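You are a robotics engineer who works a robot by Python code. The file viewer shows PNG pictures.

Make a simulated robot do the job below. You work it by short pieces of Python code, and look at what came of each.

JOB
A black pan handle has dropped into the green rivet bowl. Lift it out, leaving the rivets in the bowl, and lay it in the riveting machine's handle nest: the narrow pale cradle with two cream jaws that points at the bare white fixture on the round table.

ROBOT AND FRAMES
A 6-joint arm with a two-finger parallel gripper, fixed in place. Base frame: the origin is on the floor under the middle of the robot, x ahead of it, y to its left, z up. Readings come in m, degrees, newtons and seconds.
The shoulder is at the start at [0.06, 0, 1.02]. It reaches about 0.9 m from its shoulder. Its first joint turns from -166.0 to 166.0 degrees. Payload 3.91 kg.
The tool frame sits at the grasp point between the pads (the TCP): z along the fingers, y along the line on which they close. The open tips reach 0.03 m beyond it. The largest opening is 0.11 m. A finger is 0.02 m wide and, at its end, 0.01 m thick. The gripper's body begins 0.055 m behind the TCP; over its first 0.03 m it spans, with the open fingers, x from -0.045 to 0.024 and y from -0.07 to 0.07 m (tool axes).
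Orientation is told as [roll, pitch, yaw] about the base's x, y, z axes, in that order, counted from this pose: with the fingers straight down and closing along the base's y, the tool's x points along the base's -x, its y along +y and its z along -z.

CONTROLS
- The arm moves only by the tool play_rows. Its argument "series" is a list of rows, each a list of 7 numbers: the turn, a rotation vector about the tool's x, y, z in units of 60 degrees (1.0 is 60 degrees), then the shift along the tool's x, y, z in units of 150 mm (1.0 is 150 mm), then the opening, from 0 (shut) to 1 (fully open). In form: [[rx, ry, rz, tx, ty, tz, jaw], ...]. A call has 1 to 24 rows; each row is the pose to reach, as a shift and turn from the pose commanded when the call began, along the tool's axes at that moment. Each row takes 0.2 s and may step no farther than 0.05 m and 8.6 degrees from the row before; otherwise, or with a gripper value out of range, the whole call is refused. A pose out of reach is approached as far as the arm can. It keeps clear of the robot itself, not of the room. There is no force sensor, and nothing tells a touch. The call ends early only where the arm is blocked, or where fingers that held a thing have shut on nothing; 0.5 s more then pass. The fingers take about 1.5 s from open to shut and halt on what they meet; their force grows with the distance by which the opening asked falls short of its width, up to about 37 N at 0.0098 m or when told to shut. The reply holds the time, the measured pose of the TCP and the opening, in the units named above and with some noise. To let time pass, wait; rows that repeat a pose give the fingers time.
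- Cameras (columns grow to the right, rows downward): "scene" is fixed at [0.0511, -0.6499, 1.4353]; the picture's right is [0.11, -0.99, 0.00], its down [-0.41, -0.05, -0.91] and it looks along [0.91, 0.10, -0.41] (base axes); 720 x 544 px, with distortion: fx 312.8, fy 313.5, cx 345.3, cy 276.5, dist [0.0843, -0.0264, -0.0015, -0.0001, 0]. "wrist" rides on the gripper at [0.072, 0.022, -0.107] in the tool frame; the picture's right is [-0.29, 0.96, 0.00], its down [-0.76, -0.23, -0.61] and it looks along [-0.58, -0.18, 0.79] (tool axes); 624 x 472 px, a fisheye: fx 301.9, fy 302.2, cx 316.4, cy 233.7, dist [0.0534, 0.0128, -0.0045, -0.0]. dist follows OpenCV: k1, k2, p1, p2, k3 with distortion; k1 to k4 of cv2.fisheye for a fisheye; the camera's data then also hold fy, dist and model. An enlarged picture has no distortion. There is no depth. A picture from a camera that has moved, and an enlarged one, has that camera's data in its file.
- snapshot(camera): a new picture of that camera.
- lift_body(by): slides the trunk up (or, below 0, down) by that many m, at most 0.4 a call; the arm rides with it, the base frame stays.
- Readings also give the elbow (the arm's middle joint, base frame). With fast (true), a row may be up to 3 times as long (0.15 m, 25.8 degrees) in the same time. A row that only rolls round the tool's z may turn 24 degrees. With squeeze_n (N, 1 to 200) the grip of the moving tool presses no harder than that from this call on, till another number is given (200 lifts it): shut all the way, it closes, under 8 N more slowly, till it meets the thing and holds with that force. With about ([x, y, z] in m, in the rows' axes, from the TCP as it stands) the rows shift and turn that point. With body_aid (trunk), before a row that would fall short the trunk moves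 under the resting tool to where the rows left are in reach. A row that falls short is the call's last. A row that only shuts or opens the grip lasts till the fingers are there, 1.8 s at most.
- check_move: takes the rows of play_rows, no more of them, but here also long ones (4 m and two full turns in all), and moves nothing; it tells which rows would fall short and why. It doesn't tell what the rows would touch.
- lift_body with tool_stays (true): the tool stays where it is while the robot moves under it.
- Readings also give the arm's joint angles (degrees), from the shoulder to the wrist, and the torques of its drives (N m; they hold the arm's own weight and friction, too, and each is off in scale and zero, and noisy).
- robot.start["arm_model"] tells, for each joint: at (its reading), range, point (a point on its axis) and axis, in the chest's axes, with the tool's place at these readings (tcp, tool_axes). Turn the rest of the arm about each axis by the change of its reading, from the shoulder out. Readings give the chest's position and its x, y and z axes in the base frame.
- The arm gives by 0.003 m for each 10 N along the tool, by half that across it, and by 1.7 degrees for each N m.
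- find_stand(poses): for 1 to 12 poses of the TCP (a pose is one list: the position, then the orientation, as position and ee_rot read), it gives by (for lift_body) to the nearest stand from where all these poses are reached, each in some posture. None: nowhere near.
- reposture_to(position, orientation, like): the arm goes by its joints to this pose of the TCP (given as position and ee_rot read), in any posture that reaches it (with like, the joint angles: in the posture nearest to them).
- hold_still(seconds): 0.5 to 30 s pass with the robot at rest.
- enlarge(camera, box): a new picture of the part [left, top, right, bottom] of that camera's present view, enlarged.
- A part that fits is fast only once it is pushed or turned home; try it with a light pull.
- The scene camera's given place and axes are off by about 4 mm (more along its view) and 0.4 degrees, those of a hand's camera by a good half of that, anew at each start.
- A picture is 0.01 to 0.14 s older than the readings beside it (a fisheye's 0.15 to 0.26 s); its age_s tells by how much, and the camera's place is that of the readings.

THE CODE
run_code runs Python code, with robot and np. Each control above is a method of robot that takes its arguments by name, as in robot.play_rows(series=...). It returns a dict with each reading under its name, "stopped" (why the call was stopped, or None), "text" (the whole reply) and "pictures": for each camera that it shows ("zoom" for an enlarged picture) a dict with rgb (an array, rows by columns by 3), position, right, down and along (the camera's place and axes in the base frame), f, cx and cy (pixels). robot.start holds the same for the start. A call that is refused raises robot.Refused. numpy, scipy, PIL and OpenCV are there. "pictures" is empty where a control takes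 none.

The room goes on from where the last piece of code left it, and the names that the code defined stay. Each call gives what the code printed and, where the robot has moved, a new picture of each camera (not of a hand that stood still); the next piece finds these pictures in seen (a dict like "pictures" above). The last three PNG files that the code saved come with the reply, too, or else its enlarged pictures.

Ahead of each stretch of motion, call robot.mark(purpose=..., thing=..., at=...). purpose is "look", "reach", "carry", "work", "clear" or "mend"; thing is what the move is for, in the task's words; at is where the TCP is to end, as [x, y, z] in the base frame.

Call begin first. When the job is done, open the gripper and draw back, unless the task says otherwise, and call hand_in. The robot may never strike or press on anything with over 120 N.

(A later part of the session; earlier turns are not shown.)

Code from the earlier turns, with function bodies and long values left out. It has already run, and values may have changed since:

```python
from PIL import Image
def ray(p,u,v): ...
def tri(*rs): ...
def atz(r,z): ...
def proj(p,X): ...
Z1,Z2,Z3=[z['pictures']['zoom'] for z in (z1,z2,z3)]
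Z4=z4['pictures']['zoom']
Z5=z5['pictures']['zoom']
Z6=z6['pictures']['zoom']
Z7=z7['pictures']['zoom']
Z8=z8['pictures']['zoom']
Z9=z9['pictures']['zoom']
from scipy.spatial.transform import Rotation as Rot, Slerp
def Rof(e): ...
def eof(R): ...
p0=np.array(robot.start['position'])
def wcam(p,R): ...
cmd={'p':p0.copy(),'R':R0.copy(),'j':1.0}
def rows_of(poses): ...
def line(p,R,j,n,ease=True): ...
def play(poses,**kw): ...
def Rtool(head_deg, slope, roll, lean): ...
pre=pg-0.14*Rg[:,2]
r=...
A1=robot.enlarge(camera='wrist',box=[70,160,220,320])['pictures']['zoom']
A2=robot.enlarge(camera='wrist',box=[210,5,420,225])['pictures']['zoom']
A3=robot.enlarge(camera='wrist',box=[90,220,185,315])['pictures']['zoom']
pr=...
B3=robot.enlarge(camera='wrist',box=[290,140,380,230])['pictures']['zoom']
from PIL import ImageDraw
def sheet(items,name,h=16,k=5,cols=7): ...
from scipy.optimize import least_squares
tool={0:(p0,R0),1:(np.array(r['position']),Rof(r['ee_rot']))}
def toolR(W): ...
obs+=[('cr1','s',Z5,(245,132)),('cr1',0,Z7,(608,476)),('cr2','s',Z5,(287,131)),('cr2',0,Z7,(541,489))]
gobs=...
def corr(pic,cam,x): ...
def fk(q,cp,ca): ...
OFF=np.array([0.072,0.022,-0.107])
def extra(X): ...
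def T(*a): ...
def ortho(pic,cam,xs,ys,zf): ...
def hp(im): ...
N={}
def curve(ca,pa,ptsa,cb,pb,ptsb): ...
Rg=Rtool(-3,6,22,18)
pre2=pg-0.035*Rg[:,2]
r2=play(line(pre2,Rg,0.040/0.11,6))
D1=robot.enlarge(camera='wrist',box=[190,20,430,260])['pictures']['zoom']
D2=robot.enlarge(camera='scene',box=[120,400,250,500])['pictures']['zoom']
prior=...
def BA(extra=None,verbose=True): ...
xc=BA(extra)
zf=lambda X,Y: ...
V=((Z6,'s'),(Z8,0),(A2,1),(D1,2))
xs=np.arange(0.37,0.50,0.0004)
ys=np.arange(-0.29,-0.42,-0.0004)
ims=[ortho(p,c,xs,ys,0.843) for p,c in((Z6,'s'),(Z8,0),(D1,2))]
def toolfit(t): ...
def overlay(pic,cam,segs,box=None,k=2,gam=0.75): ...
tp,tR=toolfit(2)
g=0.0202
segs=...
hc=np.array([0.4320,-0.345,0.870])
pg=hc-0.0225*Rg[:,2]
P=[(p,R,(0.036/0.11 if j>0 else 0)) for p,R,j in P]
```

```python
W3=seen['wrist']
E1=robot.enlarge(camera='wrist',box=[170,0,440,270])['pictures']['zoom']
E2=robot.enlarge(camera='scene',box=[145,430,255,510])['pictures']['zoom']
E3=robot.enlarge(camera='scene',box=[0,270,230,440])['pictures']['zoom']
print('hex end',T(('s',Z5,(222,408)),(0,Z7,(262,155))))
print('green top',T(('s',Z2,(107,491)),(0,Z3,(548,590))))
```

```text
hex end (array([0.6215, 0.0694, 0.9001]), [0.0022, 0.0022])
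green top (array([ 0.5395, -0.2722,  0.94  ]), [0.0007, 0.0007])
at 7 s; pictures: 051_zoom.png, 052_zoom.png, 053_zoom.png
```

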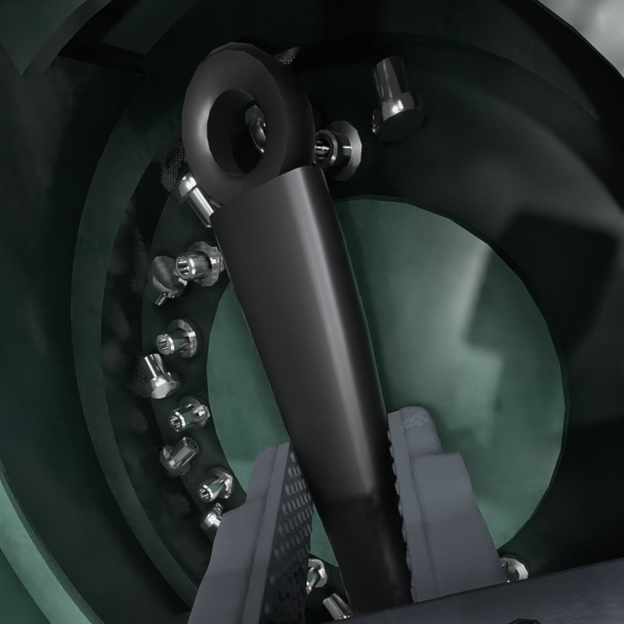

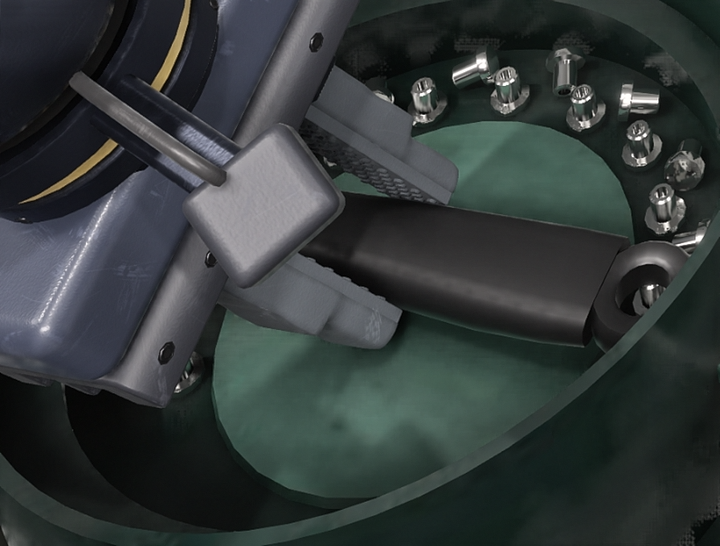

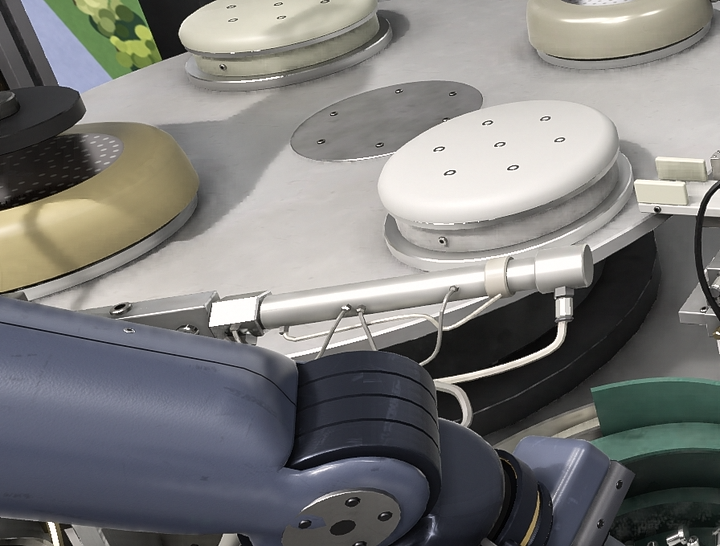

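```python
print('track step inner',T((0,Z8,(103,450)),(1,A2,(108,83))), T((0,Z8,(80,486)),(1,A2,(81,37))))
for z in (0.87,0.88,0.89,0.90):
    print(z,[atz(ray(corr(A2,1,xc),*uv),z) for uv in[(200,24),(260,13),(540,300)]],[atz(ray(corr(Z8,0,xc),*uv),z) for uv in[(15,290),(40,380),(270,57)]])
print('ring end',atz(ray(corr(A2,1,xc),234,62),0.867))
print('wall end',T((0,Z3,(512,266)),(1,B3,(440,515))))
```

```text
track step inner (array([ 0.4535, -0.4426,  0.8807]), [0.0068, 0.0068]) (array([ 0.4643, -0.4624,  0.8716]), [0.0034, 0.0034])
0.87 [array([ 0.4278, -0.4491,  0.87  ]), array([ 0.4085, -0.4426,  0.87  ]), array([ 0.3501, -0.3367,  0.87  ])] [array([ 0.3911, -0.4389,  0.87  ]), array([ 0.4209, -0.4499,  0.87  ]), array([ 0.3536, -0.3252,  0.87  ])]
0.88 [array([ 0.424 , -0.4456,  0.88  ]), array([ 0.4054, -0.4393,  0.88  ]), array([ 0.3493, -0.3375,  0.88  ])] [array([ 0.3894, -0.4327,  0.88  ]), array([ 0.4184, -0.4433,  0.88  ]), array([ 0.353 , -0.3223,  0.88  ])]
0.89 [array([ 0.4202, -0.4421,  0.89  ]), array([ 0.4023, -0.4361,  0.89  ]), array([ 0.3485, -0.3384,  0.89  ])] [array([ 0.3878, -0.4264,  0.89  ]), array([ 0.416 , -0.4367,  0.89  ]), array([ 0.3525, -0.3193,  0.89  ])]
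0.9 [array([ 0.4163, -0.4386,  0.9   ]), array([ 0.3993, -0.4328,  0.9   ]), array([ 0.3477, -0.3392,  0.9   ])] [array([ 0.3862, -0.4201,  0.9   ]), array([ 0.4135, -0.4301,  0.9   ]), array([ 0.352 , -0.3163,  0.9   ])]
ring end [ 0.4225 -0.437   0.867 ]
wall end (array([ 0.42  , -0.252 ,  0.8915]), [0.0014, 0.0014])
at 7 s; pictures: none, as the robot has not moved
```

```python
robot.mark(purpose='carry',thing='black pan handle',at=[float(x) for x in cmd['p']+[0,0,0.10]])
r4=robot.lift_body(by=0.10); print(r4['text']); cmd['p']=cmd['p']+[0,0,0.10]
F1=robot.enlarge(camera='wrist',box=[170,0,440,270])['pictures']['zoom']
F2=robot.enlarge(camera='scene',box=[110,390,270,510])['pictures']['zoom']
```

```text
time: 8.9
position: [0.4241, -0.3409, 0.9905]
ee_rot: [-22.2, 10.7, 80.4]
finger_gap: 0.0252
joint angles: [45.0, 36.3, 0.0, 97.4, 12.0, 22.6, -137.6]
joint torques: [-1.17, -15.94, 0.14, -5.39, -0.02, -0.43, 0.2]
elbow: [0.1947, -0.1336, 1.4265]
trunk travel left (down, up): [-0.56, 0.03]
chest position: [0.0003, -0.0007, 1.1192]
chest axes: [[1.0, 0.0, -0.0005], [0.0, 1.0, 0.0003], [0.0005, -0.0003, 1.0]]
at 9 s; pictures: scene, wrist, 055_zoom.png, 056_zoom.png
```

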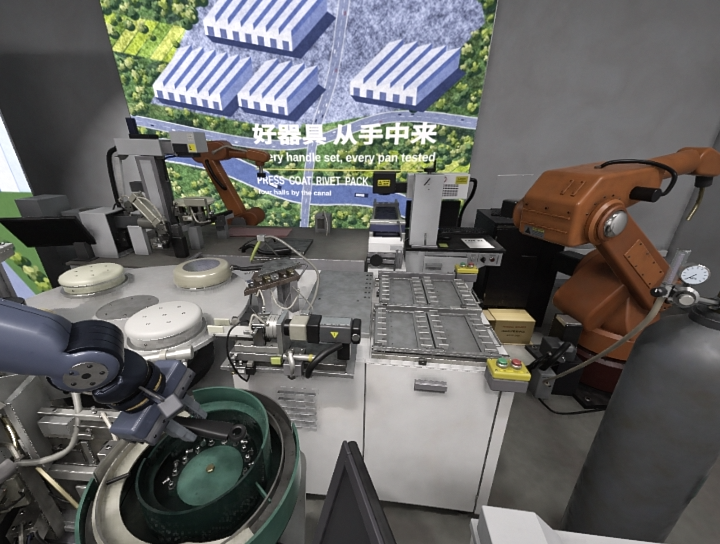

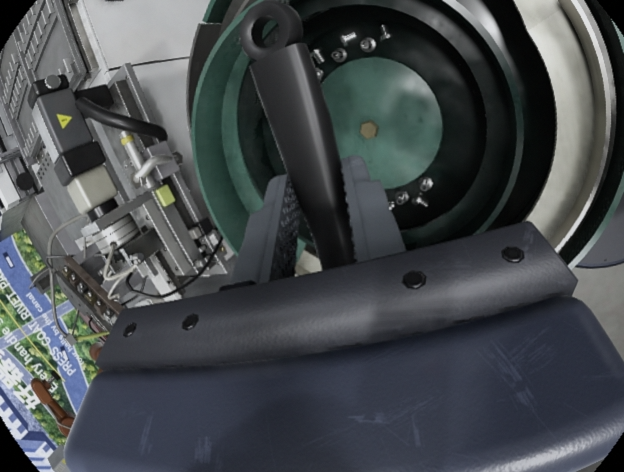

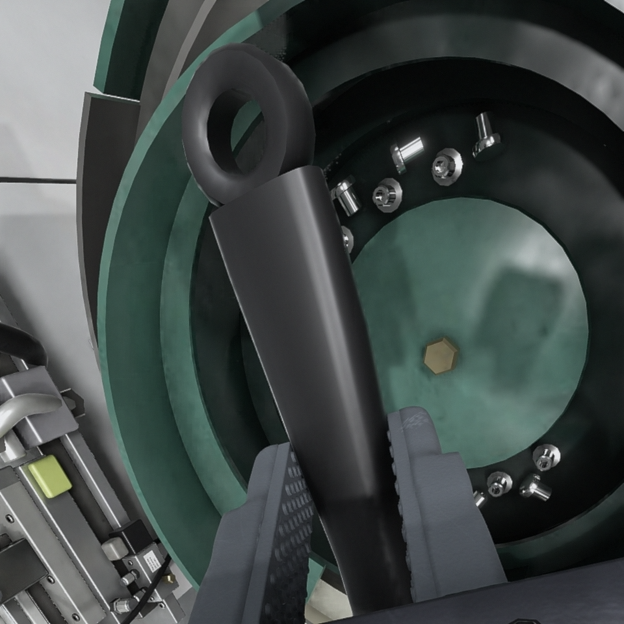

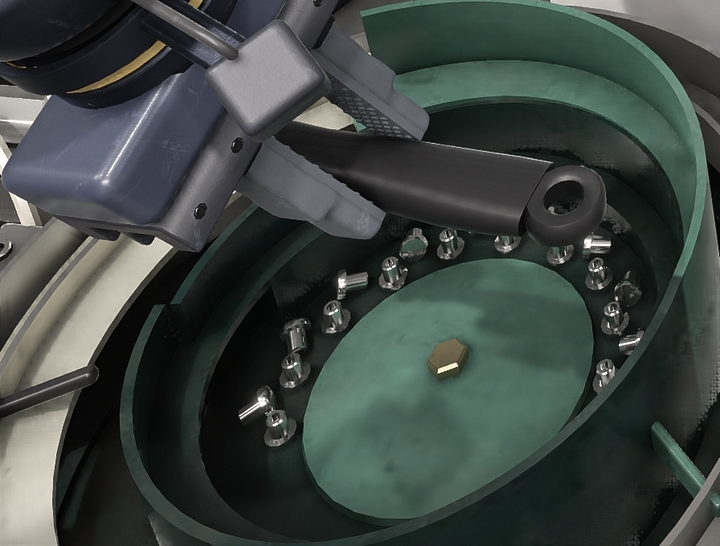

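```python
W4=seen['wrist']
for k,(a,b) in pr.items(): N[k]=T(('s',Z9,a),(1,A3,b)); print(k,N[k])
print('brown corner',T(('s',Z2,(270,184)),(1,A1,(188,527))))
print('brown fitting',T(('s',Z2,(310,180)),(1,A1,(138,491))))
print('far fitting',T(('s',Z9,(606,43)),(1,A1,(66,387))))
print('hose apex',T(('s',Z9,(510,125)),(1,A1,(96,388))))
print('plate top',T(('s',Z4,(615,210)),(1,A1,(58,232))))
Rn=Rtool(0,1,36,18); hh=np.array([0.858,-0.213,0.975]); ph=hh-0.0225*Rn[:,2]
P=line(ph,Rn,0,14)
P=[(p+[0,0,0.022*np.sin(np.pi*min(1,(i+1)/14)**0.6)],R,0.0) for i,(p,R,j) in enumerate(P)]
print(np.array([p for p,_,_ in P]))
print(robot.check_move(series=rows_of(P+[(ph+[0.005,0,-0.08],Rn,0)]))['text'])
print(proj(wcam(ph,Rn),[[0.861,-0.135,0.877],[0.861,-0.185,0.877],[0.861,-0.25,0.877],[0.861,-0.32,0.877]]))
```

```text
screw1 (array([ 0.8329, -0.1562,  0.871 ]), [0.0001, 0.0001])
screw2 (array([ 0.8333, -0.2259,  0.8711]), [0.0, 0.0])
basescrew1 (array([ 0.8207, -0.239 ,  0.8504]), [0.0, 0.0])
basescrew2 (array([ 0.8197, -0.2794,  0.8514]), [0.0003, 0.0003])
nearjaw topR (array([ 0.8454, -0.1818,  0.8957]), [0.0005, 0.0005])
nearjaw botR (array([ 0.835 , -0.1861,  0.8768]), [0.0004, 0.0004])
farjaw topR (array([ 0.8834, -0.1834,  0.8972]), [0.0006, 0.0006])
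farjaw botR (array([ 0.8776, -0.1855,  0.8764]), [0.0009, 0.0009])
sensor top (array([ 0.8927, -0.1984,  0.8988]), [0.0003, 0.0003])
cable kink (array([ 0.8084, -0.2614,  0.9425]), [0.0001, 0.0001])
pad L top (array([ 0.8393, -0.2482,  0.886 ]), [0.0005, 0.0005])
pad L bot (array([ 0.8339, -0.2503,  0.878 ]), [0.0003, 0.0003])
block top near -y (array([ 0.8205, -0.319 ,  0.9148]), [0.0004, 0.0004])
block bot near -y (array([ 0.8197, -0.3196,  0.8493]), [0.0003, 0.0003])
block bot near +y (array([ 0.8162, -0.285 ,  0.8516]), [0.0005, 0.0005])
fitting (array([ 0.793 , -0.2985,  0.9075]), [0.0, 0.0])
hose top (array([ 0.8242, -0.3326,  0.9226]), [0.0001, 0.0001])
brown corner (array([ 1.0327, -0.1724,  0.9043]), [0.0005, 0.0005])
brown fitting (array([ 1.0587, -0.2057,  0.9001]), [0.0034, 0.0034])
far fitting (array([ 0.892 , -0.2985,  0.9461]), [0.0, 0.0])
hose apex (array([ 0.8077, -0.3014,  0.9659]), [0.0001, 0.0001])
plate top (array([ 0.8149, -0.3624,  0.9353]), [0.0003, 0.0003])
[[ 0.4424 -0.334   1.0038]
 [ 0.466  -0.3265  1.0089]
 [ 0.4942 -0.3176  1.0116]
 [ 0.5262 -0.3075  1.0128]
 [ 0.5609 -0.2965  1.0129]
 [ 0.5974 -0.2849  1.0122]
 [ 0.6348 -0.273   1.0107]
 [ 0.6723 -0.2612  1.0088]
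 [ 0.7088 -0.2496  1.0065]
 [ 0.7435 -0.2386  1.0039]
 [ 0.7754 -0.2285  1.0011]
 [ 0.8037 -0.2196  0.9983]
 [ 0.8273 -0.2121  0.9953]
 [ 0.8454 -0.2064  0.9924]]
every row is in reach
[[416.2343 245.3096]
 [404.5953 186.8474]
 [384.0185 102.1785]
 [356.6549  10.7264]]
at 9 s; pictures: scene, wrist
```

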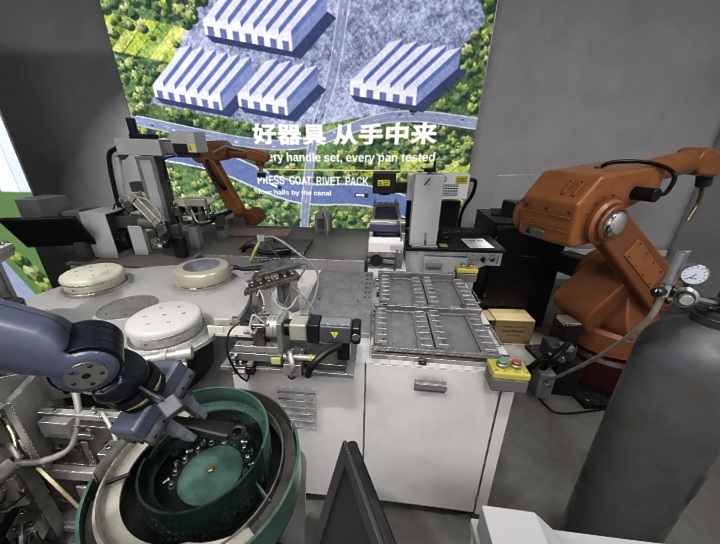

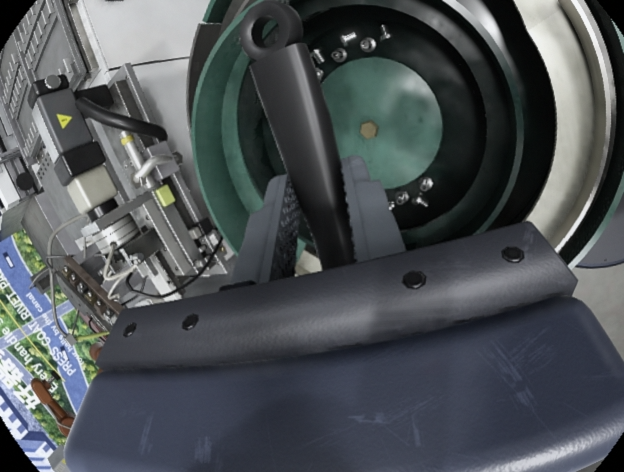

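```python
P=line(ph,Rn,0,15)
bump=[0.012,0.021,0.027,0.031,0.034,0.036,0.037,0.037,0.037,0.036,0.035,0.033,0.029,0.018,0.0]
P=[(p+[0,0,b],R,0.0) for b,(p,R,j) in zip(bump,P)]
P[-2]=(P[-2][0]+[0.006,0.002,0],*P[-2][1:]); P[-3]=(P[-3][0]+[0.004,0.002,0],*P[-3][1:])
robot.mark(purpose='carry',thing='black pan handle',at=[float(x) for x in ph])
r5=play(P)
G1=robot.enlarge(camera='wrist',box=[270,0,530,260])['pictures']['zoom']
G2=robot.enlarge(camera='scene',box=[165,260,290,355])['pictures']['zoom']
```

```text
time: 13.1
position: [0.8437, -0.2082, 0.9934]
ee_rot: [-37.0, 13.4, 79.6]
finger_gap: 0.0252
joint angles: [12.4, 79.5, 0.0, 16.1, -13.0, 47.0, -90.8]
joint torques: [-0.85, -26.95, 0.31, -8.0, -0.13, -0.66, 0.12]
elbow: [0.4031, -0.0765, 1.2177]
joints allow a turn about the tool's z of: [260.0, -80.0]
trunk travel left (down, up): [-0.56, 0.03]
chest position: [0.0018, 0.0008, 1.1194]
chest axes: [[1.0, 0.0, -0.0015], [0.0, 1.0, 0.0], [0.0015, 0.0, 1.0]]
at 13 s; pictures: scene, wrist, 061_zoom.png, 062_zoom.png
```

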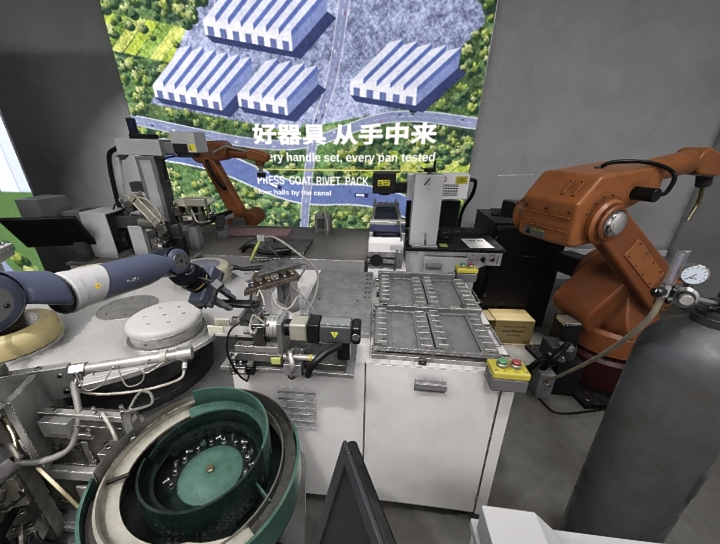

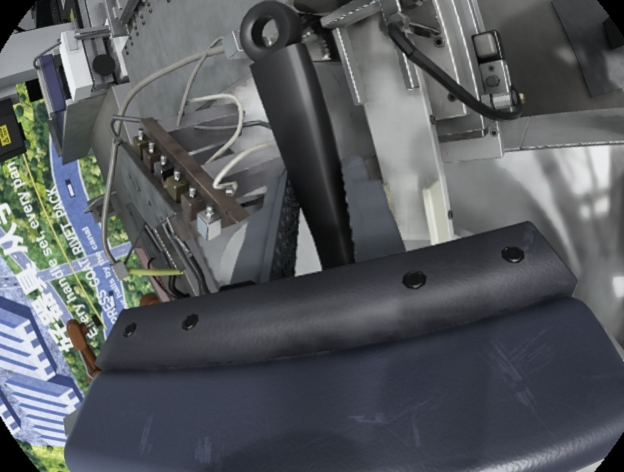

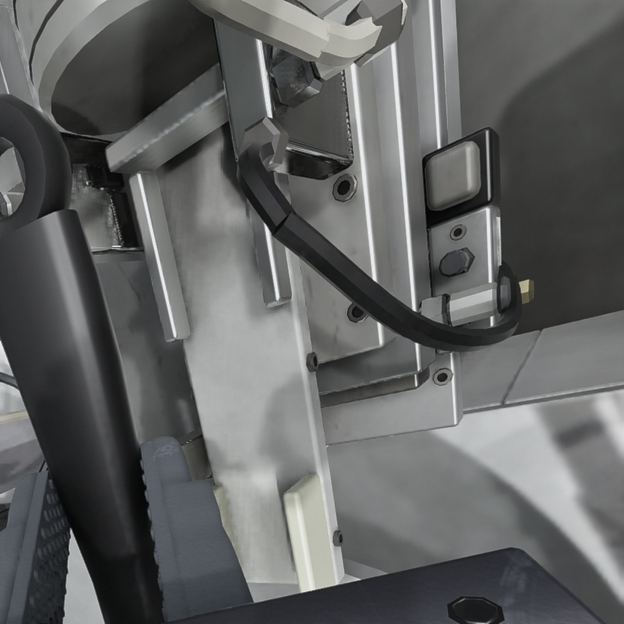

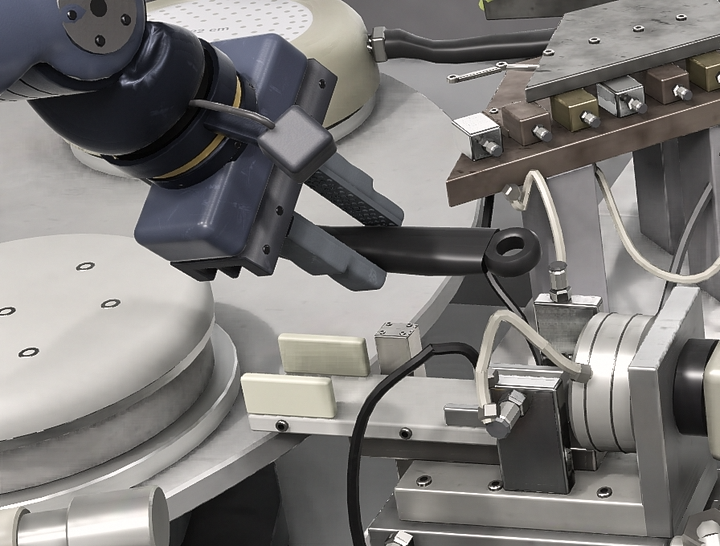

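```python
W5=seen['wrist']; R_=toolR(W5); tool[3]=(W5['position']-R_@OFF,R_); prior[3]=np.mean([tool[3][0],r5['position'],ph],0); print(tool[3][0],ph,eof(R_),eof(Rn))
G3=robot.enlarge(camera='scene',box=[195,272,265,325])['pictures']['zoom']
G=np.array([[xc[14],y,xc[17]] for y in(-xc[15],-xc[16],xc[16],xc[15])])
it=[('s1',G1,(338,537)),('s2',G1,(313,361)),('bs1',G1,(357,312)),('bs2',G1,(344,187))]
it+=[('G',G3,tuple(u.round())) for u in proj(corr(G3,'s',xc),tool[3][0]+G@tool[3][1].T)]
sheet(it,'sheet.png',cols=4,k=7)
Image.fromarray(G1['rgb']).resize((1248,1248),Image.BICUBIC).save('g1.png'); Image.fromarray(G3['rgb']).save('g3.png')
```

```text
[ 0.844  -0.2082  0.9933] [ 0.8454 -0.2064  0.9924] [-37.1512  13.4579  79.4659] [-37.1845  13.4952  79.2343]
at 13 s; pictures: sheet.png, g1.png, g3.png
```

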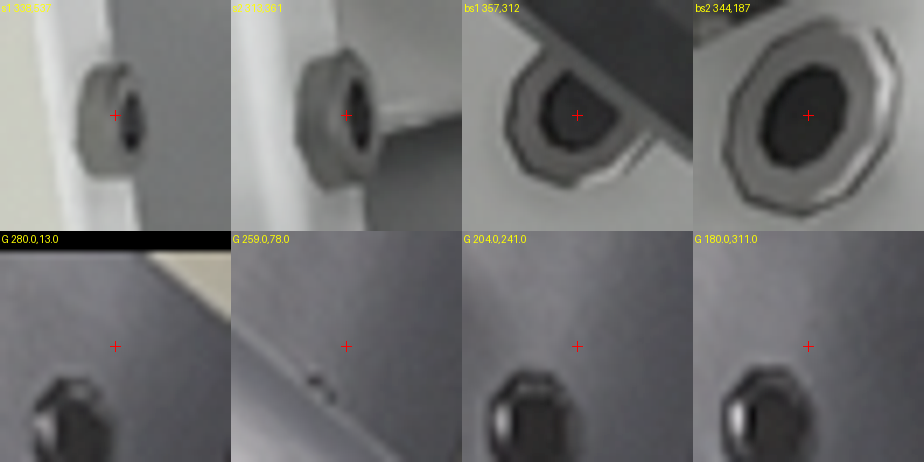

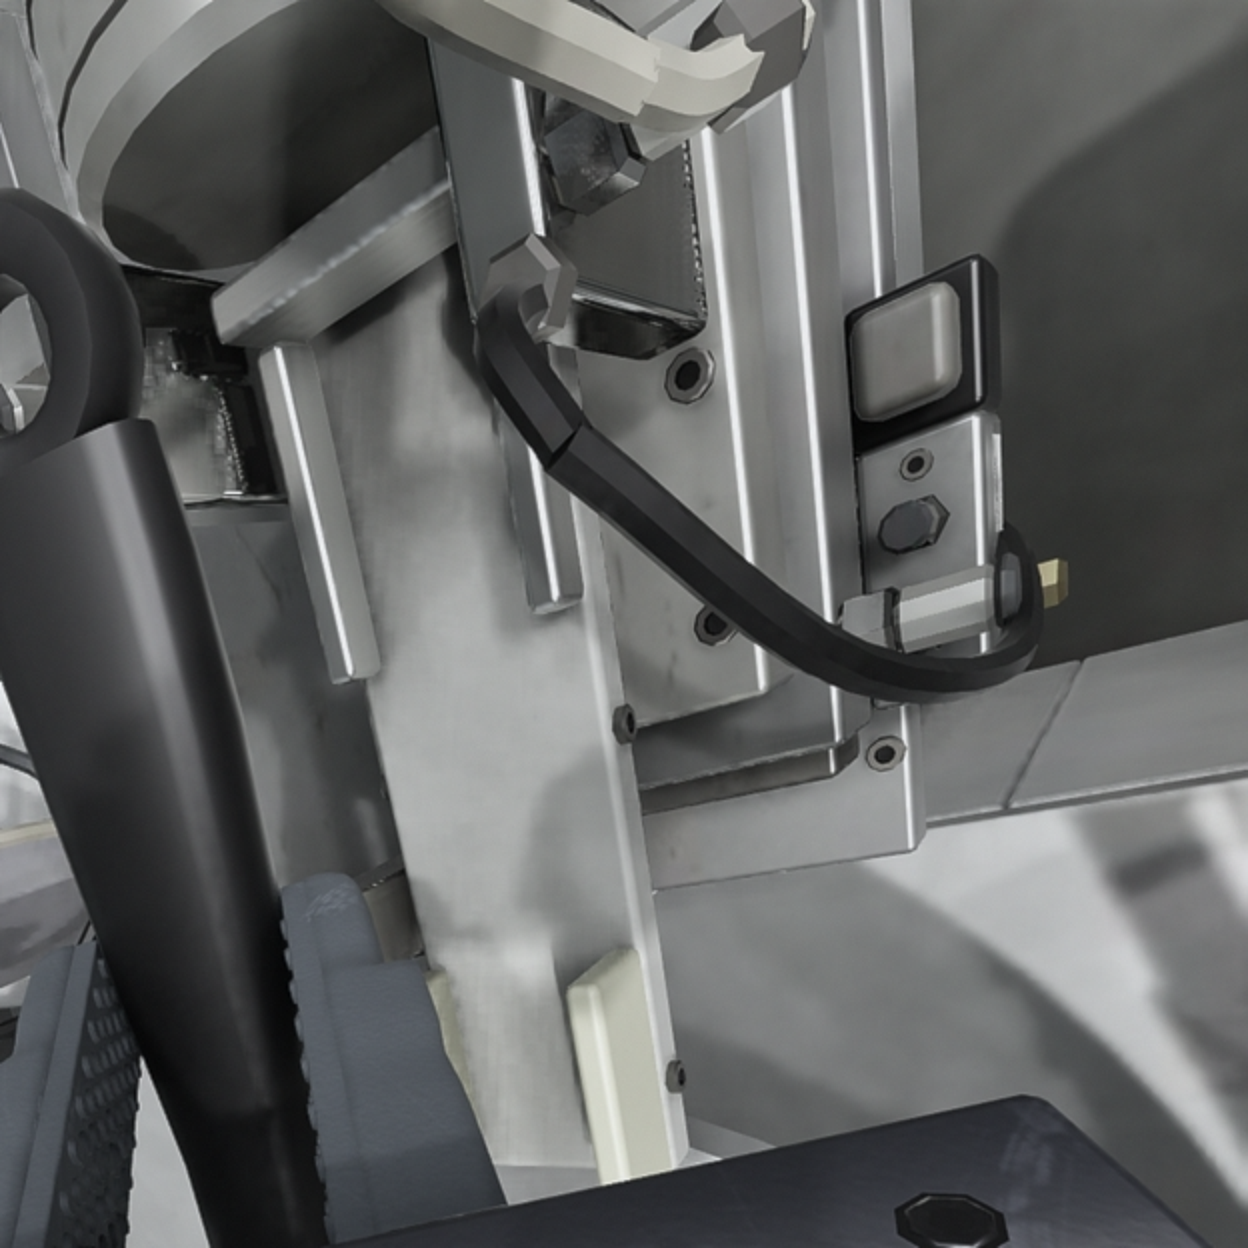

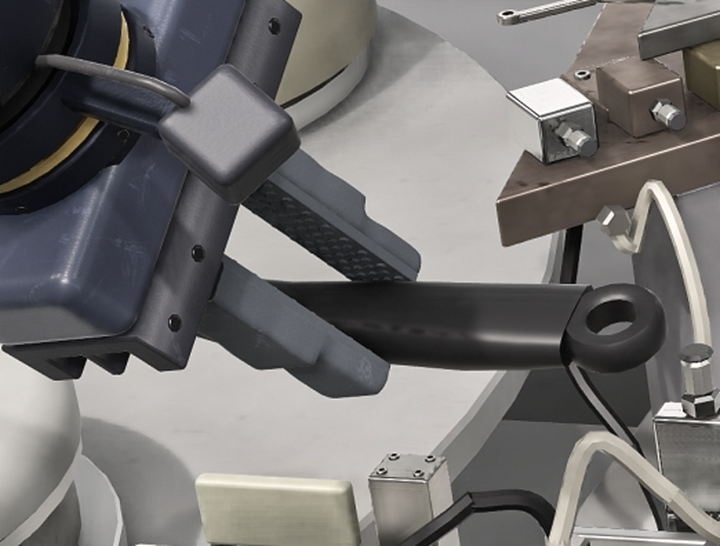

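```python
obs+=[('screw1',3,G1,(340.3,538)),('screw2',3,G1,(314.8,360.8)),('bs1',3,G1,(357.5,311)),('bs2',3,G1,(343.5,187.2))]
gobs.append(('s',3,G3,[(274.3,26),(np.nan,np.nan),(198.3,253.3),(174.7,322.7)]))
sig={0:(0.001,0.15),1:(0.001,0.15),2:(0.001,0.15)}
def BA(extra=None):
    names=sorted({o[0] for o in obs}); nc=18+6*len(tool)
    X0=np.array([tri(*[ray(o[2],*o[3]) for o in obs if o[0]==n])[0] for n in names])
    x0=np.zeros(nc); x0[14:18]=[0.024,0.046,0.025,-0.065]
    def res(x):
        X=dict(zip(names,x[nc:].reshape(-1,3))); out=[]
        for n,cam,pic,uv in obs: out+=list((proj(corr(pic,cam,x),X[n])[0]-uv)/0.7)
        G=np.array([[x[14],y,x[17]] for y in(-x[15],-x[16],x[16],x[15])])
        for cam,t,pic,uv in gobs:
            e=x[18+6*t:24+6*t]
            Gw=tool[t][0]+e[:3]+G@(Rot.from_rotvec(e[3:]).as_matrix()@tool[t][1]).T
            out+=list(np.nan_to_num((proj(corr(pic,cam,x),Gw)-np.array(uv))/1.0).ravel())
        out+=list(x[0:3]/0.004)+list(x[3:6]/np.radians(0.35))+list(x[6:9]/0.002)+list(x[9:12]/np.radians(0.2))+list(x[12:14]/0.003)+[(x[17]+0.0668)/0.0007]
        for t in tool:
            a,b=sig.get(t,(0.0025,0.3)); out+=list((x[18+6*t:21+6*t]+tool[t][0]-prior[t])/a)+list(x[21+6*t:24+6*t]/np.radians(b))
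        if extra: out+=extra(X)
        return np.array(out)
    so=least_squares(res,np.r_[x0,X0.ravel()],x_scale=0.002)
    x=so.x; sd=np.sqrt(np.diag(np.linalg.inv(so.jac.T@so.jac)))
    print('cost',2*so.cost,len(so.fun)-len(x),'scene',x[:3],np.degrees(x[3:6]),'wrist',x[6:9],np.degrees(x[9:12]),'f',x[12:14],'G',x[14:18])
    for t in tool: print('tool',t,tool[t][0]+x[18+6*t:21+6*t],prior[t],np.degrees(x[21+6*t:24+6*t]))
    for i,n in enumerate(names):
        if len(n)>1 or n=='e': print(n,x[nc+3*i:nc+3*i+3],sd[nc+3*i:nc+3*i+3])
    print('max res',np.abs(so.fun).max(),np.argmax(np.abs(so.fun)))
    return x[:nc]
xc=BA(extra)
for k,(a,b) in pr.items(): N[k]=T(('s',Z9,a),(1,A3,b)); print(k,N[k])
print('near rail front top',T(('s',Z9,(415,279)),(1,A3,(303,270)),(3,G1,(271,305))))
print('far rail front top',T((1,A3,(238,286)),(3,G1,(172,340))))
print('far rail front bot',T((1,A3,(265,269)),(3,G1,(190,336))))
print('nearjaw rear top',T(('s',Z9,(220,232)),(1,A3,(389,438)),(3,G1,(291,494))))
print('cable kink',T(('s',Z9,(391,183)),(1,A3,(166,339)),(3,G1,(283,224))))
xs=np.arange(0.80,0.92,0.00025); ys=np.arange(-0.09,-0.34,-0.00025)
zc=N['nearjaw botR'][0][2]
ims=[ortho(p,c,xs,ys,zc) for p,c in((G1,3),(Z4,'s'),(A3,1))]
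im=Image.fromarray(np.hstack(ims)); d=ImageDraw.Draw(im)
for y in np.arange(-0.10,-0.34,-0.02): v=(-0.09-y)/0.00025; d.line([0,v,im.width,v],fill=(255,0,0)); d.text((2,v),f'{y:.2f}',fill='yellow')
for k in range(3):
    for x in (0.82,0.84,0.86,0.88,0.90): u=(x-0.8)/0.00025+k*len(xs); d.line([u,0,u,im.height],fill=(255,0,0)); d.text((u+2,2),f'{x:.2f}',fill='yellow')
im.save('o.png')
```

```text
cost 46.38831444126359 90 scene [ 0.0021 -0.0016  0.002 ] [ 0.0291 -0.2911 -0.0493] wrist [-0.003  -0.0033  0.0009] [-0.1031  0.0423  0.009 ] f [ 0.0023 -0.0008] G [ 0.0245  0.0457  0.025  -0.067 ]
tool 0 [ 0.4044 -0.2404  1.1093] [ 0.4056 -0.2389  1.1083] [ 0.0886 -0.0836  0.2168]
tool 1 [ 0.3855 -0.3133  1.022 ] [ 0.3843 -0.3143  1.0225] [-0.0901 -0.0856 -0.3739]
tool 2 [ 0.4105 -0.3325  0.9213] [ 0.4107 -0.3327  0.9214] [0.046  0.0712 0.0436]
tool 3 [ 0.8446 -0.2057  0.9897] [ 0.8444 -0.2076  0.9931] [-0.0618  0.0052  0.0773]
bs1 [ 0.8197 -0.2397  0.853 ] [0.0021 0.0014 0.0018]
bs2 [ 0.8198 -0.2796  0.853 ] [0.0021 0.0013 0.0018]
cr1 [1.2085 0.5648 0.9103] [0.0218 0.0216 0.0093]
cr2 [1.2267 0.5111 0.9089] [0.0193 0.0178 0.0082]
e [ 0.5022 -0.3451  0.8538] [0.001  0.0009 0.0014]
screw1 [ 0.8296 -0.158   0.8734] [0.0022 0.0015 0.0018]
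screw2 [ 0.8299 -0.2276  0.8735] [0.0022 0.0014 0.0018]
max res 2.4927282281832337 150
screw1 (array([ 0.831 , -0.1578,  0.8729]), [0.0001, 0.0001])
screw2 (array([ 0.8316, -0.2271,  0.8727]), [0.0, 0.0])
basescrew1 (array([ 0.8192, -0.2401,  0.8521]), [0.0, 0.0])
basescrew2 (array([ 0.8183, -0.2802,  0.8529]), [0.0003, 0.0003])
nearjaw topR (array([ 0.8435, -0.1832,  0.8974]), [0.0004, 0.0004])
nearjaw botR (array([ 0.8331, -0.1875,  0.8785]), [0.0004, 0.0004])
farjaw topR (array([ 0.8814, -0.1848,  0.8989]), [0.0006, 0.0006])
farjaw botR (array([ 0.8755, -0.1869,  0.8782]), [0.0008, 0.0008])
sensor top (array([ 0.8907, -0.1997,  0.9005]), [0.0002, 0.0002])
cable kink (array([ 0.807 , -0.2623,  0.9436]), [0.0001, 0.0001])
pad L top (array([ 0.8377, -0.2492,  0.8875]), [0.0005, 0.0005])
pad L bot (array([ 0.8323, -0.2513,  0.8795]), [0.0003, 0.0003])
block top near -y (array([ 0.8191, -0.3197,  0.9159]), [0.0004, 0.0004])
block bot near -y (array([ 0.8184, -0.3203,  0.8507]), [0.0003, 0.0003])
block bot near +y (array([ 0.8148, -0.2858,  0.853 ]), [0.0005, 0.0005])
fitting (array([ 0.7918, -0.2993,  0.9086]), [0.0, 0.0])
hose top (array([ 0.8229, -0.3333,  0.9236]), [0.0001, 0.0001])
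near rail front top (array([ 0.8363, -0.25  ,  0.8886]), [0.0006, 0.0005, 0.0002])
far rail front top (array([ 0.8762, -0.2498,  0.8894]), [0.0002, 0.0002])
far rail front bot (array([ 0.8737, -0.2497,  0.88  ]), [0.0001, 0.0001])
nearjaw rear top (array([ 0.8348, -0.1873,  0.9022]), [0.0014, 0.0009, 0.0006])
cable kink (array([ 0.8076, -0.2622,  0.9433]), [0.0002, 0.0001, 0.0002])
at 13 s; pictures: o.png
```

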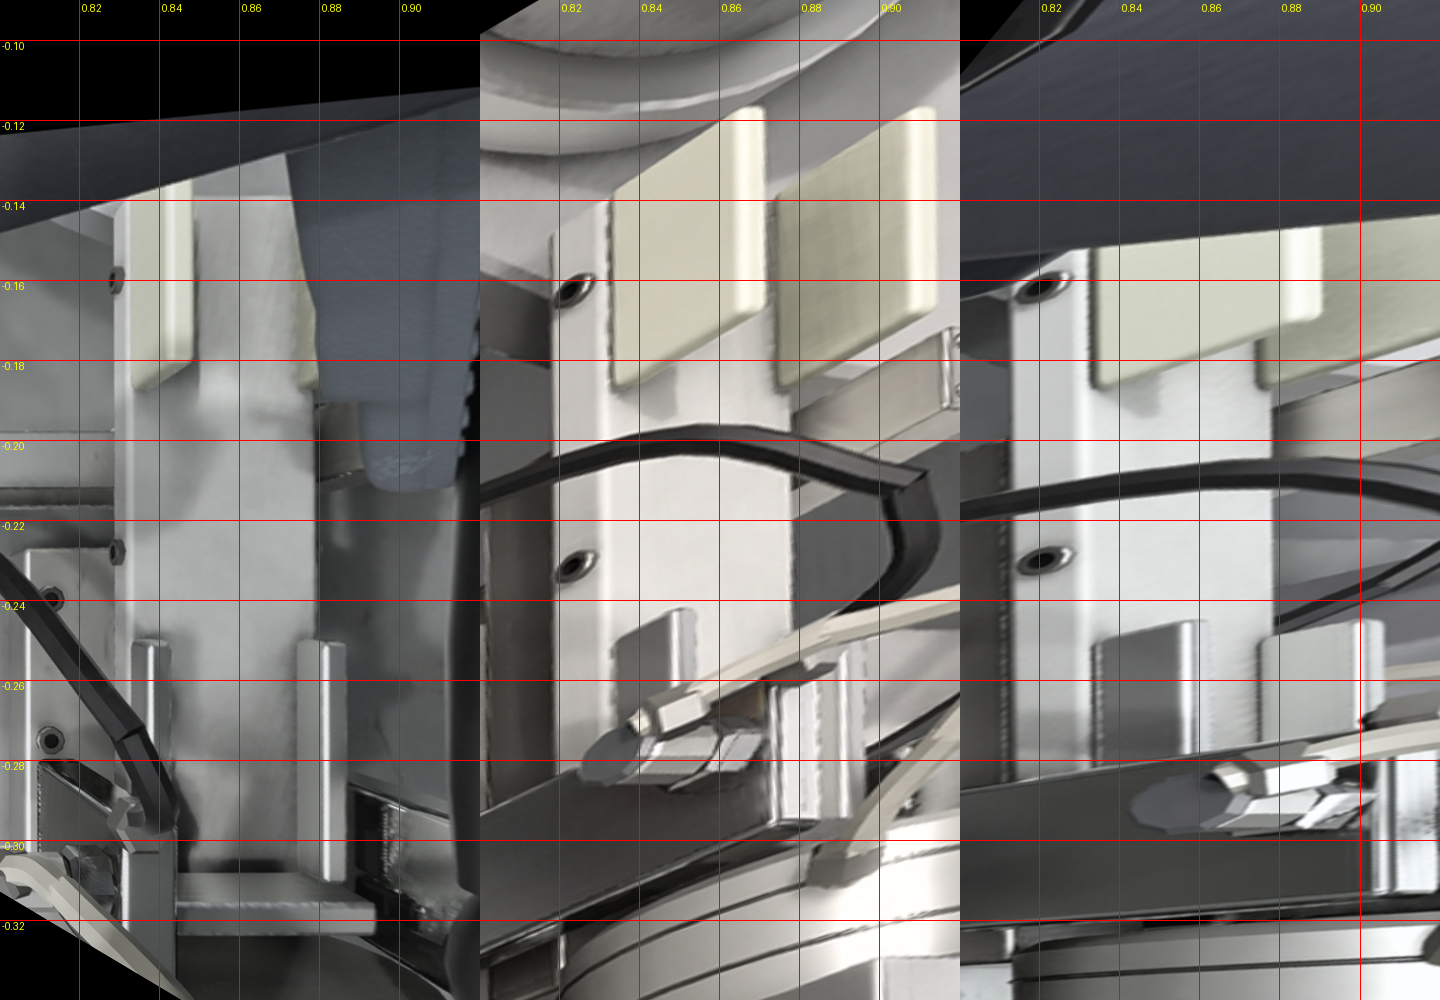

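```python
tp3,tR3=toolfit(3)
G4=robot.enlarge(camera='wrist',box=[170,0,440,270])['pictures']['zoom']
ring,e=T(('s',G3,(609,314)),(3,G4,(238,132))); print('ring top now',ring,e,'tool',tR3.T@(ring-tp3))
tp2,tR2=toolfit(2); tg=pg+(tp2-pre2)
ring0=T(('s',Z6,(645,290)),(0,Z8,(116,377)),(1,A2,(236,118)),(2,D1,(219,75)))[0]
print('ring at grasp tool',tR2.T@(ring0-tg))
Hw={'ring top':ring0,'ring bot':ring0+[0,0.001,-0.0125],'ring end':ring0+[-0.0007,-0.014,-0.007],'rear':np.array([0.4285,-0.409,0.866]),'mid':np.array([0.4317,-0.345,0.871]),'neck':np.array([0.4335,-0.31,0.874]),'head':np.array([0.4353,-0.268,0.886]),'front':np.array([0.4356,-0.261,0.887])}
Ht={k:tR2.T@(v-tg) for k,v in Hw.items()}
def fingers(p,R,gap):
    return {s:np.array([p+R@np.array([a,s*(gap/2+b),0.03]) for a in(-.01,.01) for b in(0,0.0095)]) for s in(1,-1)}
dP=tp3-cmd['p']; dR=tR3@cmd['R'].T; print(dP,Rot.from_matrix(dR).as_rotvec(degrees=True))
for slope,phi in((8,33),(9,34),(9,35)):
    Rf=Rtool(0,slope,phi,18); pf=np.array([0.8555,-0.2115,0.90])-Rf@Ht['mid']
    pf[2]+=0.879+0.0015-fingers(pf,Rf,0.0252)[1][:,2].min()
    print(slope,phi,pf,{k:(pf+Rf@v).round(4).tolist() for k,v in Ht.items()}); print(fingers(pf,Rf,0.0252))
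    w=pf-dP-0.205*Rf[:,2]; print('reach',np.linalg.norm(w-[0.0614,0.0008,1.1195]),robot.check_move(series=rows_of([(pf-dP,dR.T@Rf,0)]))['text'])
overlay(G4,3,[np.array([tp3+tR3@Ht[k] for k in('ring top','ring bot','ring end','rear','mid','neck')])],k=1).save('g4.png')
overlay(G3,'s',[np.array([tp3+tR3@Ht[k] for k in('ring top','ring bot','ring end','rear','mid','neck')])]+[v[[0,1,3,2,0]] for v in fingers(tp3,tR3,0.0252).values()],k=1).save('g3.png')
```

```text
ring top now [ 0.8534 -0.2895  0.9799] [0.0004, 0.0004] tool [ 0.0762 -0.0019  0.037 ]
ring at grasp tool [ 0.0754 -0.0032  0.0399]
[-0.0009  0.0006 -0.0027] [-0.0192  0.0303  0.3011]
8 33 [ 0.8434 -0.2082  0.9186] {'ring top': [0.8541, -0.29, 0.8965], 'ring bot': [0.8564, -0.2886, 0.8842], 'ring end': [0.8551, -0.3037, 0.8891], 'rear': [0.8552, -0.2754, 0.8932], 'mid': [0.8555, -0.2115, 0.9005], 'neck': [0.8557, -0.1766, 0.9047], 'head': [0.854, -0.135, 0.9179], 'front': [0.8539, -0.128, 0.9192]}
{1: array([[ 0.8501, -0.2033,  0.8856],
       [ 0.8421, -0.2026,  0.8805],
       [ 0.8467, -0.2228,  0.8881],
       [ 0.8387, -0.2221,  0.883 ]]), -1: array([[ 0.8712, -0.2052,  0.8992],
       [ 0.8792, -0.2059,  0.9043],
       [ 0.8679, -0.2247,  0.9017],
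       [ 0.8758, -0.2255,  0.9068]])}
reach 0.6981631691661756 every row is in reach
9 34 [ 0.8431 -0.2084  0.9186] {'ring top': [0.854, -0.2899, 0.8952], 'ring bot': [0.8565, -0.2883, 0.883], 'ring end': [0.8551, -0.3035, 0.8876], 'rear': [0.8552, -0.2752, 0.8922], 'mid': [0.8555, -0.2115, 0.9005], 'neck': [0.8557, -0.1767, 0.9054], 'head': [0.8538, -0.1353, 0.9193], 'front': [0.8537, -0.1283, 0.9207]}
{1: array([[ 0.8504, -0.203 ,  0.8857],
       [ 0.8425, -0.2022,  0.8805],
       [ 0.8469, -0.2226,  0.8878],
       [ 0.839 , -0.2218,  0.8826]]), -1: array([[ 0.8713, -0.2052,  0.8997],
       [ 0.8791, -0.206 ,  0.9049],
       [ 0.8678, -0.2248,  0.9018],
       [ 0.8757, -0.2256,  0.907 ]])}
reach 0.6959017324027844 every row is in reach
9 35 [ 0.8428 -0.2084  0.9186] {'ring top': [0.8539, -0.2899, 0.8954], 'ring bot': [0.8566, -0.2883, 0.8832], 'ring end': [0.8551, -0.3035, 0.8878], 'rear': [0.8551, -0.2752, 0.8924], 'mid': [0.8555, -0.2115, 0.9007], 'neck': [0.8557, -0.1767, 0.9056], 'head': [0.8537, -0.1353, 0.9195], 'front': [0.8536, -0.1283, 0.9208]}
{1: array([[ 0.8506, -0.203 ,  0.8859],
       [ 0.8429, -0.2021,  0.8805],
       [ 0.8471, -0.2226,  0.8879],
       [ 0.8393, -0.2217,  0.8825]]), -1: array([[ 0.8713, -0.2053,  0.9002],
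       [ 0.8791, -0.2061,  0.9055],
       [ 0.8677, -0.2248,  0.9022],
       [ 0.8755, -0.2257,  0.9076]])}
reach 0.6928944796219589 every row is in reach
at 13 s; pictures: scene, wrist, g4.png, g3.png
```

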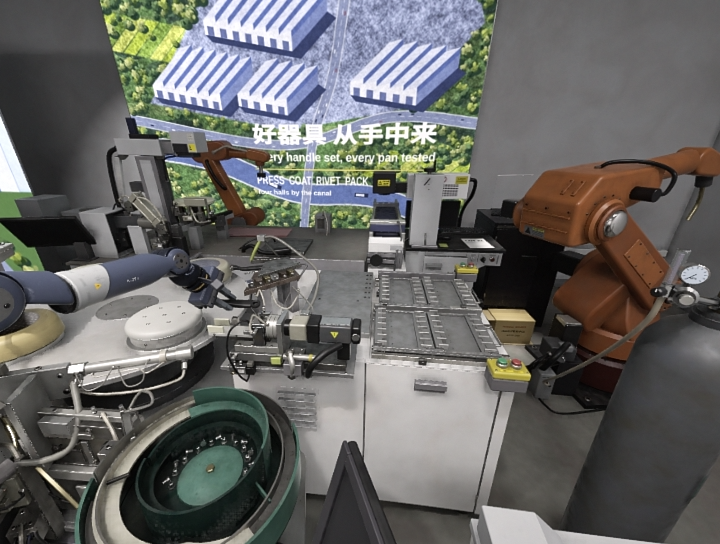

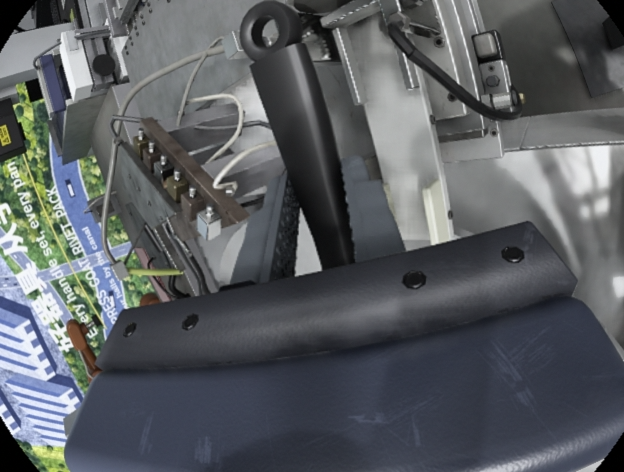

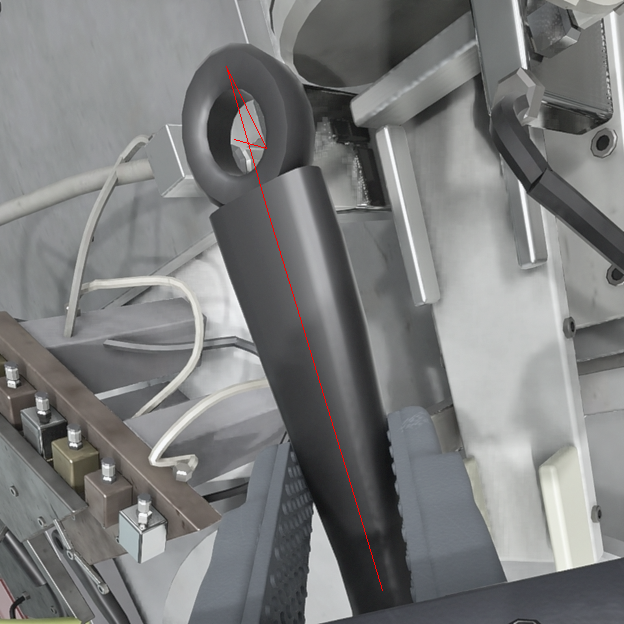

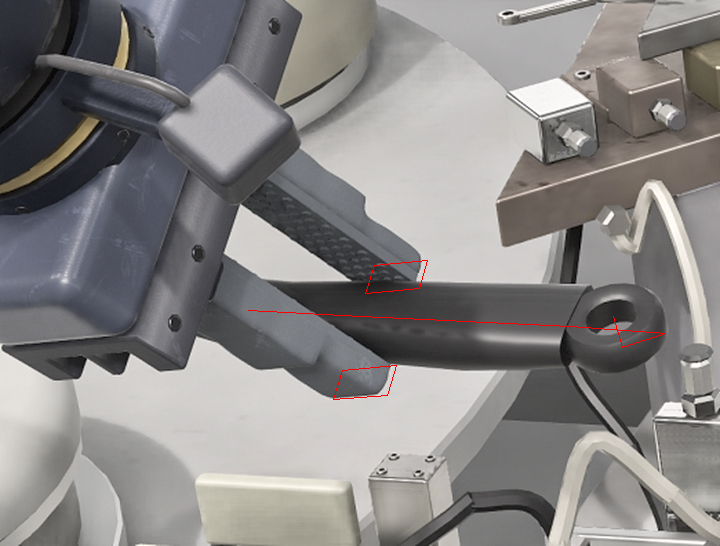

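```python
dd=tR3.T@(ring-tp3)-Ht['ring top']; print(Ht['mid'])
for k in Ht: Ht[k]=Ht[k]+(dd if k.startswith('r') else np.array([0.0008,0.0003,-0.002]))
Rf=Rtool(0.2,10,35,18); pf=np.array([0.8555,-0.2110,0.90])-Rf@Ht['mid']
pf[2]+=0.879+0.0005-fingers(pf,Rf,0.0252)[1][:,2].min()
print(pf,{k:(pf+Rf@v).round(4).tolist() for k,v in Ht.items()})
pc=pf-dP; Rc=dR.T@Rf
P=line(pc+[0,0,0.012],Rc,0,7); P=[(p,R,0.0) for p,R,j in P]
ck=robot.check_move(series=rows_of(P+[(pc,Rc,0.0)])); print(ck['text'])
if 'every row' in ck['text']:
    robot.mark(purpose='carry',thing='black pan handle',at=[float(x) for x in pc])
    r6=play(P)
    H1=robot.enlarge(camera='wrist',box=[200,0,480,280])['pictures']['zoom']
    H2=robot.enlarge(camera='scene',box=[190,292,275,356])['pictures']['zoom']
```

```text
[-0.001  -0.0006  0.0221]
[ 0.8443 -0.2078  0.9175] {'ring top': [0.8528, -0.289, 0.8945], 'ring bot': [0.8555, -0.2872, 0.8824], 'ring end': [0.8541, -0.3025, 0.8867], 'rear': [0.854, -0.2743, 0.8918], 'mid': [0.8555, -0.211, 0.9011], 'neck': [0.8556, -0.1763, 0.9066], 'head': [0.8535, -0.1351, 0.9212], 'front': [0.8533, -0.1282, 0.9227]}
every row is in reach
time: 14.8
position: [0.8436, -0.2079, 0.9316]
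ee_rot: [-34.5, 5.1, 79.7]
finger_gap: 0.0252
joint angles: [14.5, 87.2, 0.0, 9.0, -2.3, 49.0, -94.8]
joint torques: [-1.46, -28.11, 0.14, -7.74, -0.12, -0.79, 0.2]
elbow: [0.4095, -0.0911, 1.1651]
joints allow a turn about the tool's z of: [260.0, -70.0]
trunk travel left (down, up): [-0.56, 0.03]
chest position: [0.0019, 0.0007, 1.1194]
chest axes: [[1.0, 0.0, -0.0016], [0.0, 1.0, 0.0], [0.0016, 0.0, 1.0]]
at 15 s; pictures: scene, wrist, 072_zoom.png, 073_zoom.png
```

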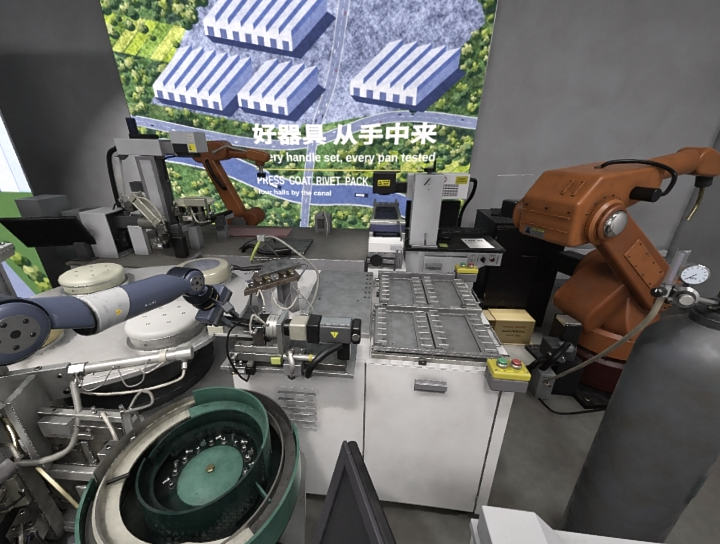

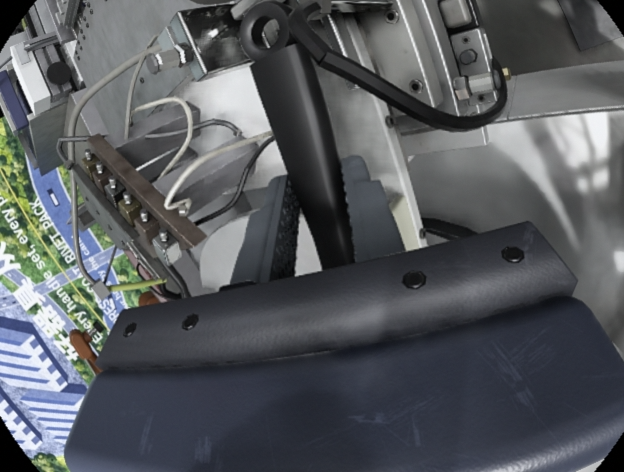

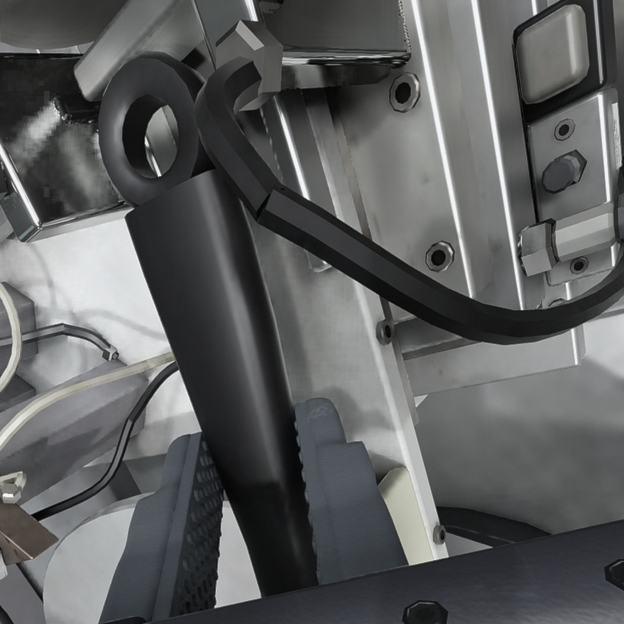

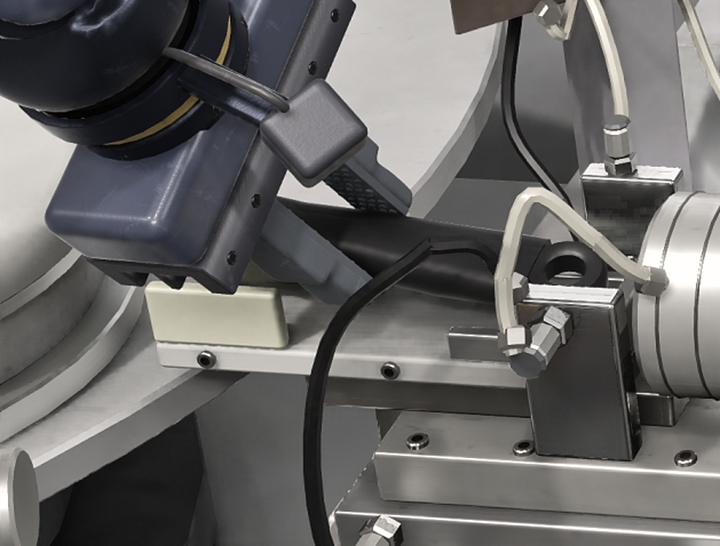

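```python
W6=seen['wrist']; R_=toolR(W6); tool[4]=(W6['position']-R_@OFF,R_); prior[4]=np.mean([tool[4][0],r6['position'],cmd['p']],0); print(tool[4][0],cmd['p'],eof(R_),eof(cmd['R']))
it=[('s1',H1,(442,535)),('s2',H1,(387,331)),('bs1',H1,(440,257)),('bs2',H1,(403,93)),('G',H2,(334,14)),('G',H2,(313,68)),('G',H2,(256,201)),('G',H2,(232,258))]
sheet(it,'sheet.png',cols=4,k=7)
```

```text
[ 0.846  -0.2084  0.9312] [ 0.8451 -0.2085  0.9322] [-34.5858   4.966   79.653 ] [-34.5589   4.8022  79.6506]
at 15 s; pictures: sheet.png
```

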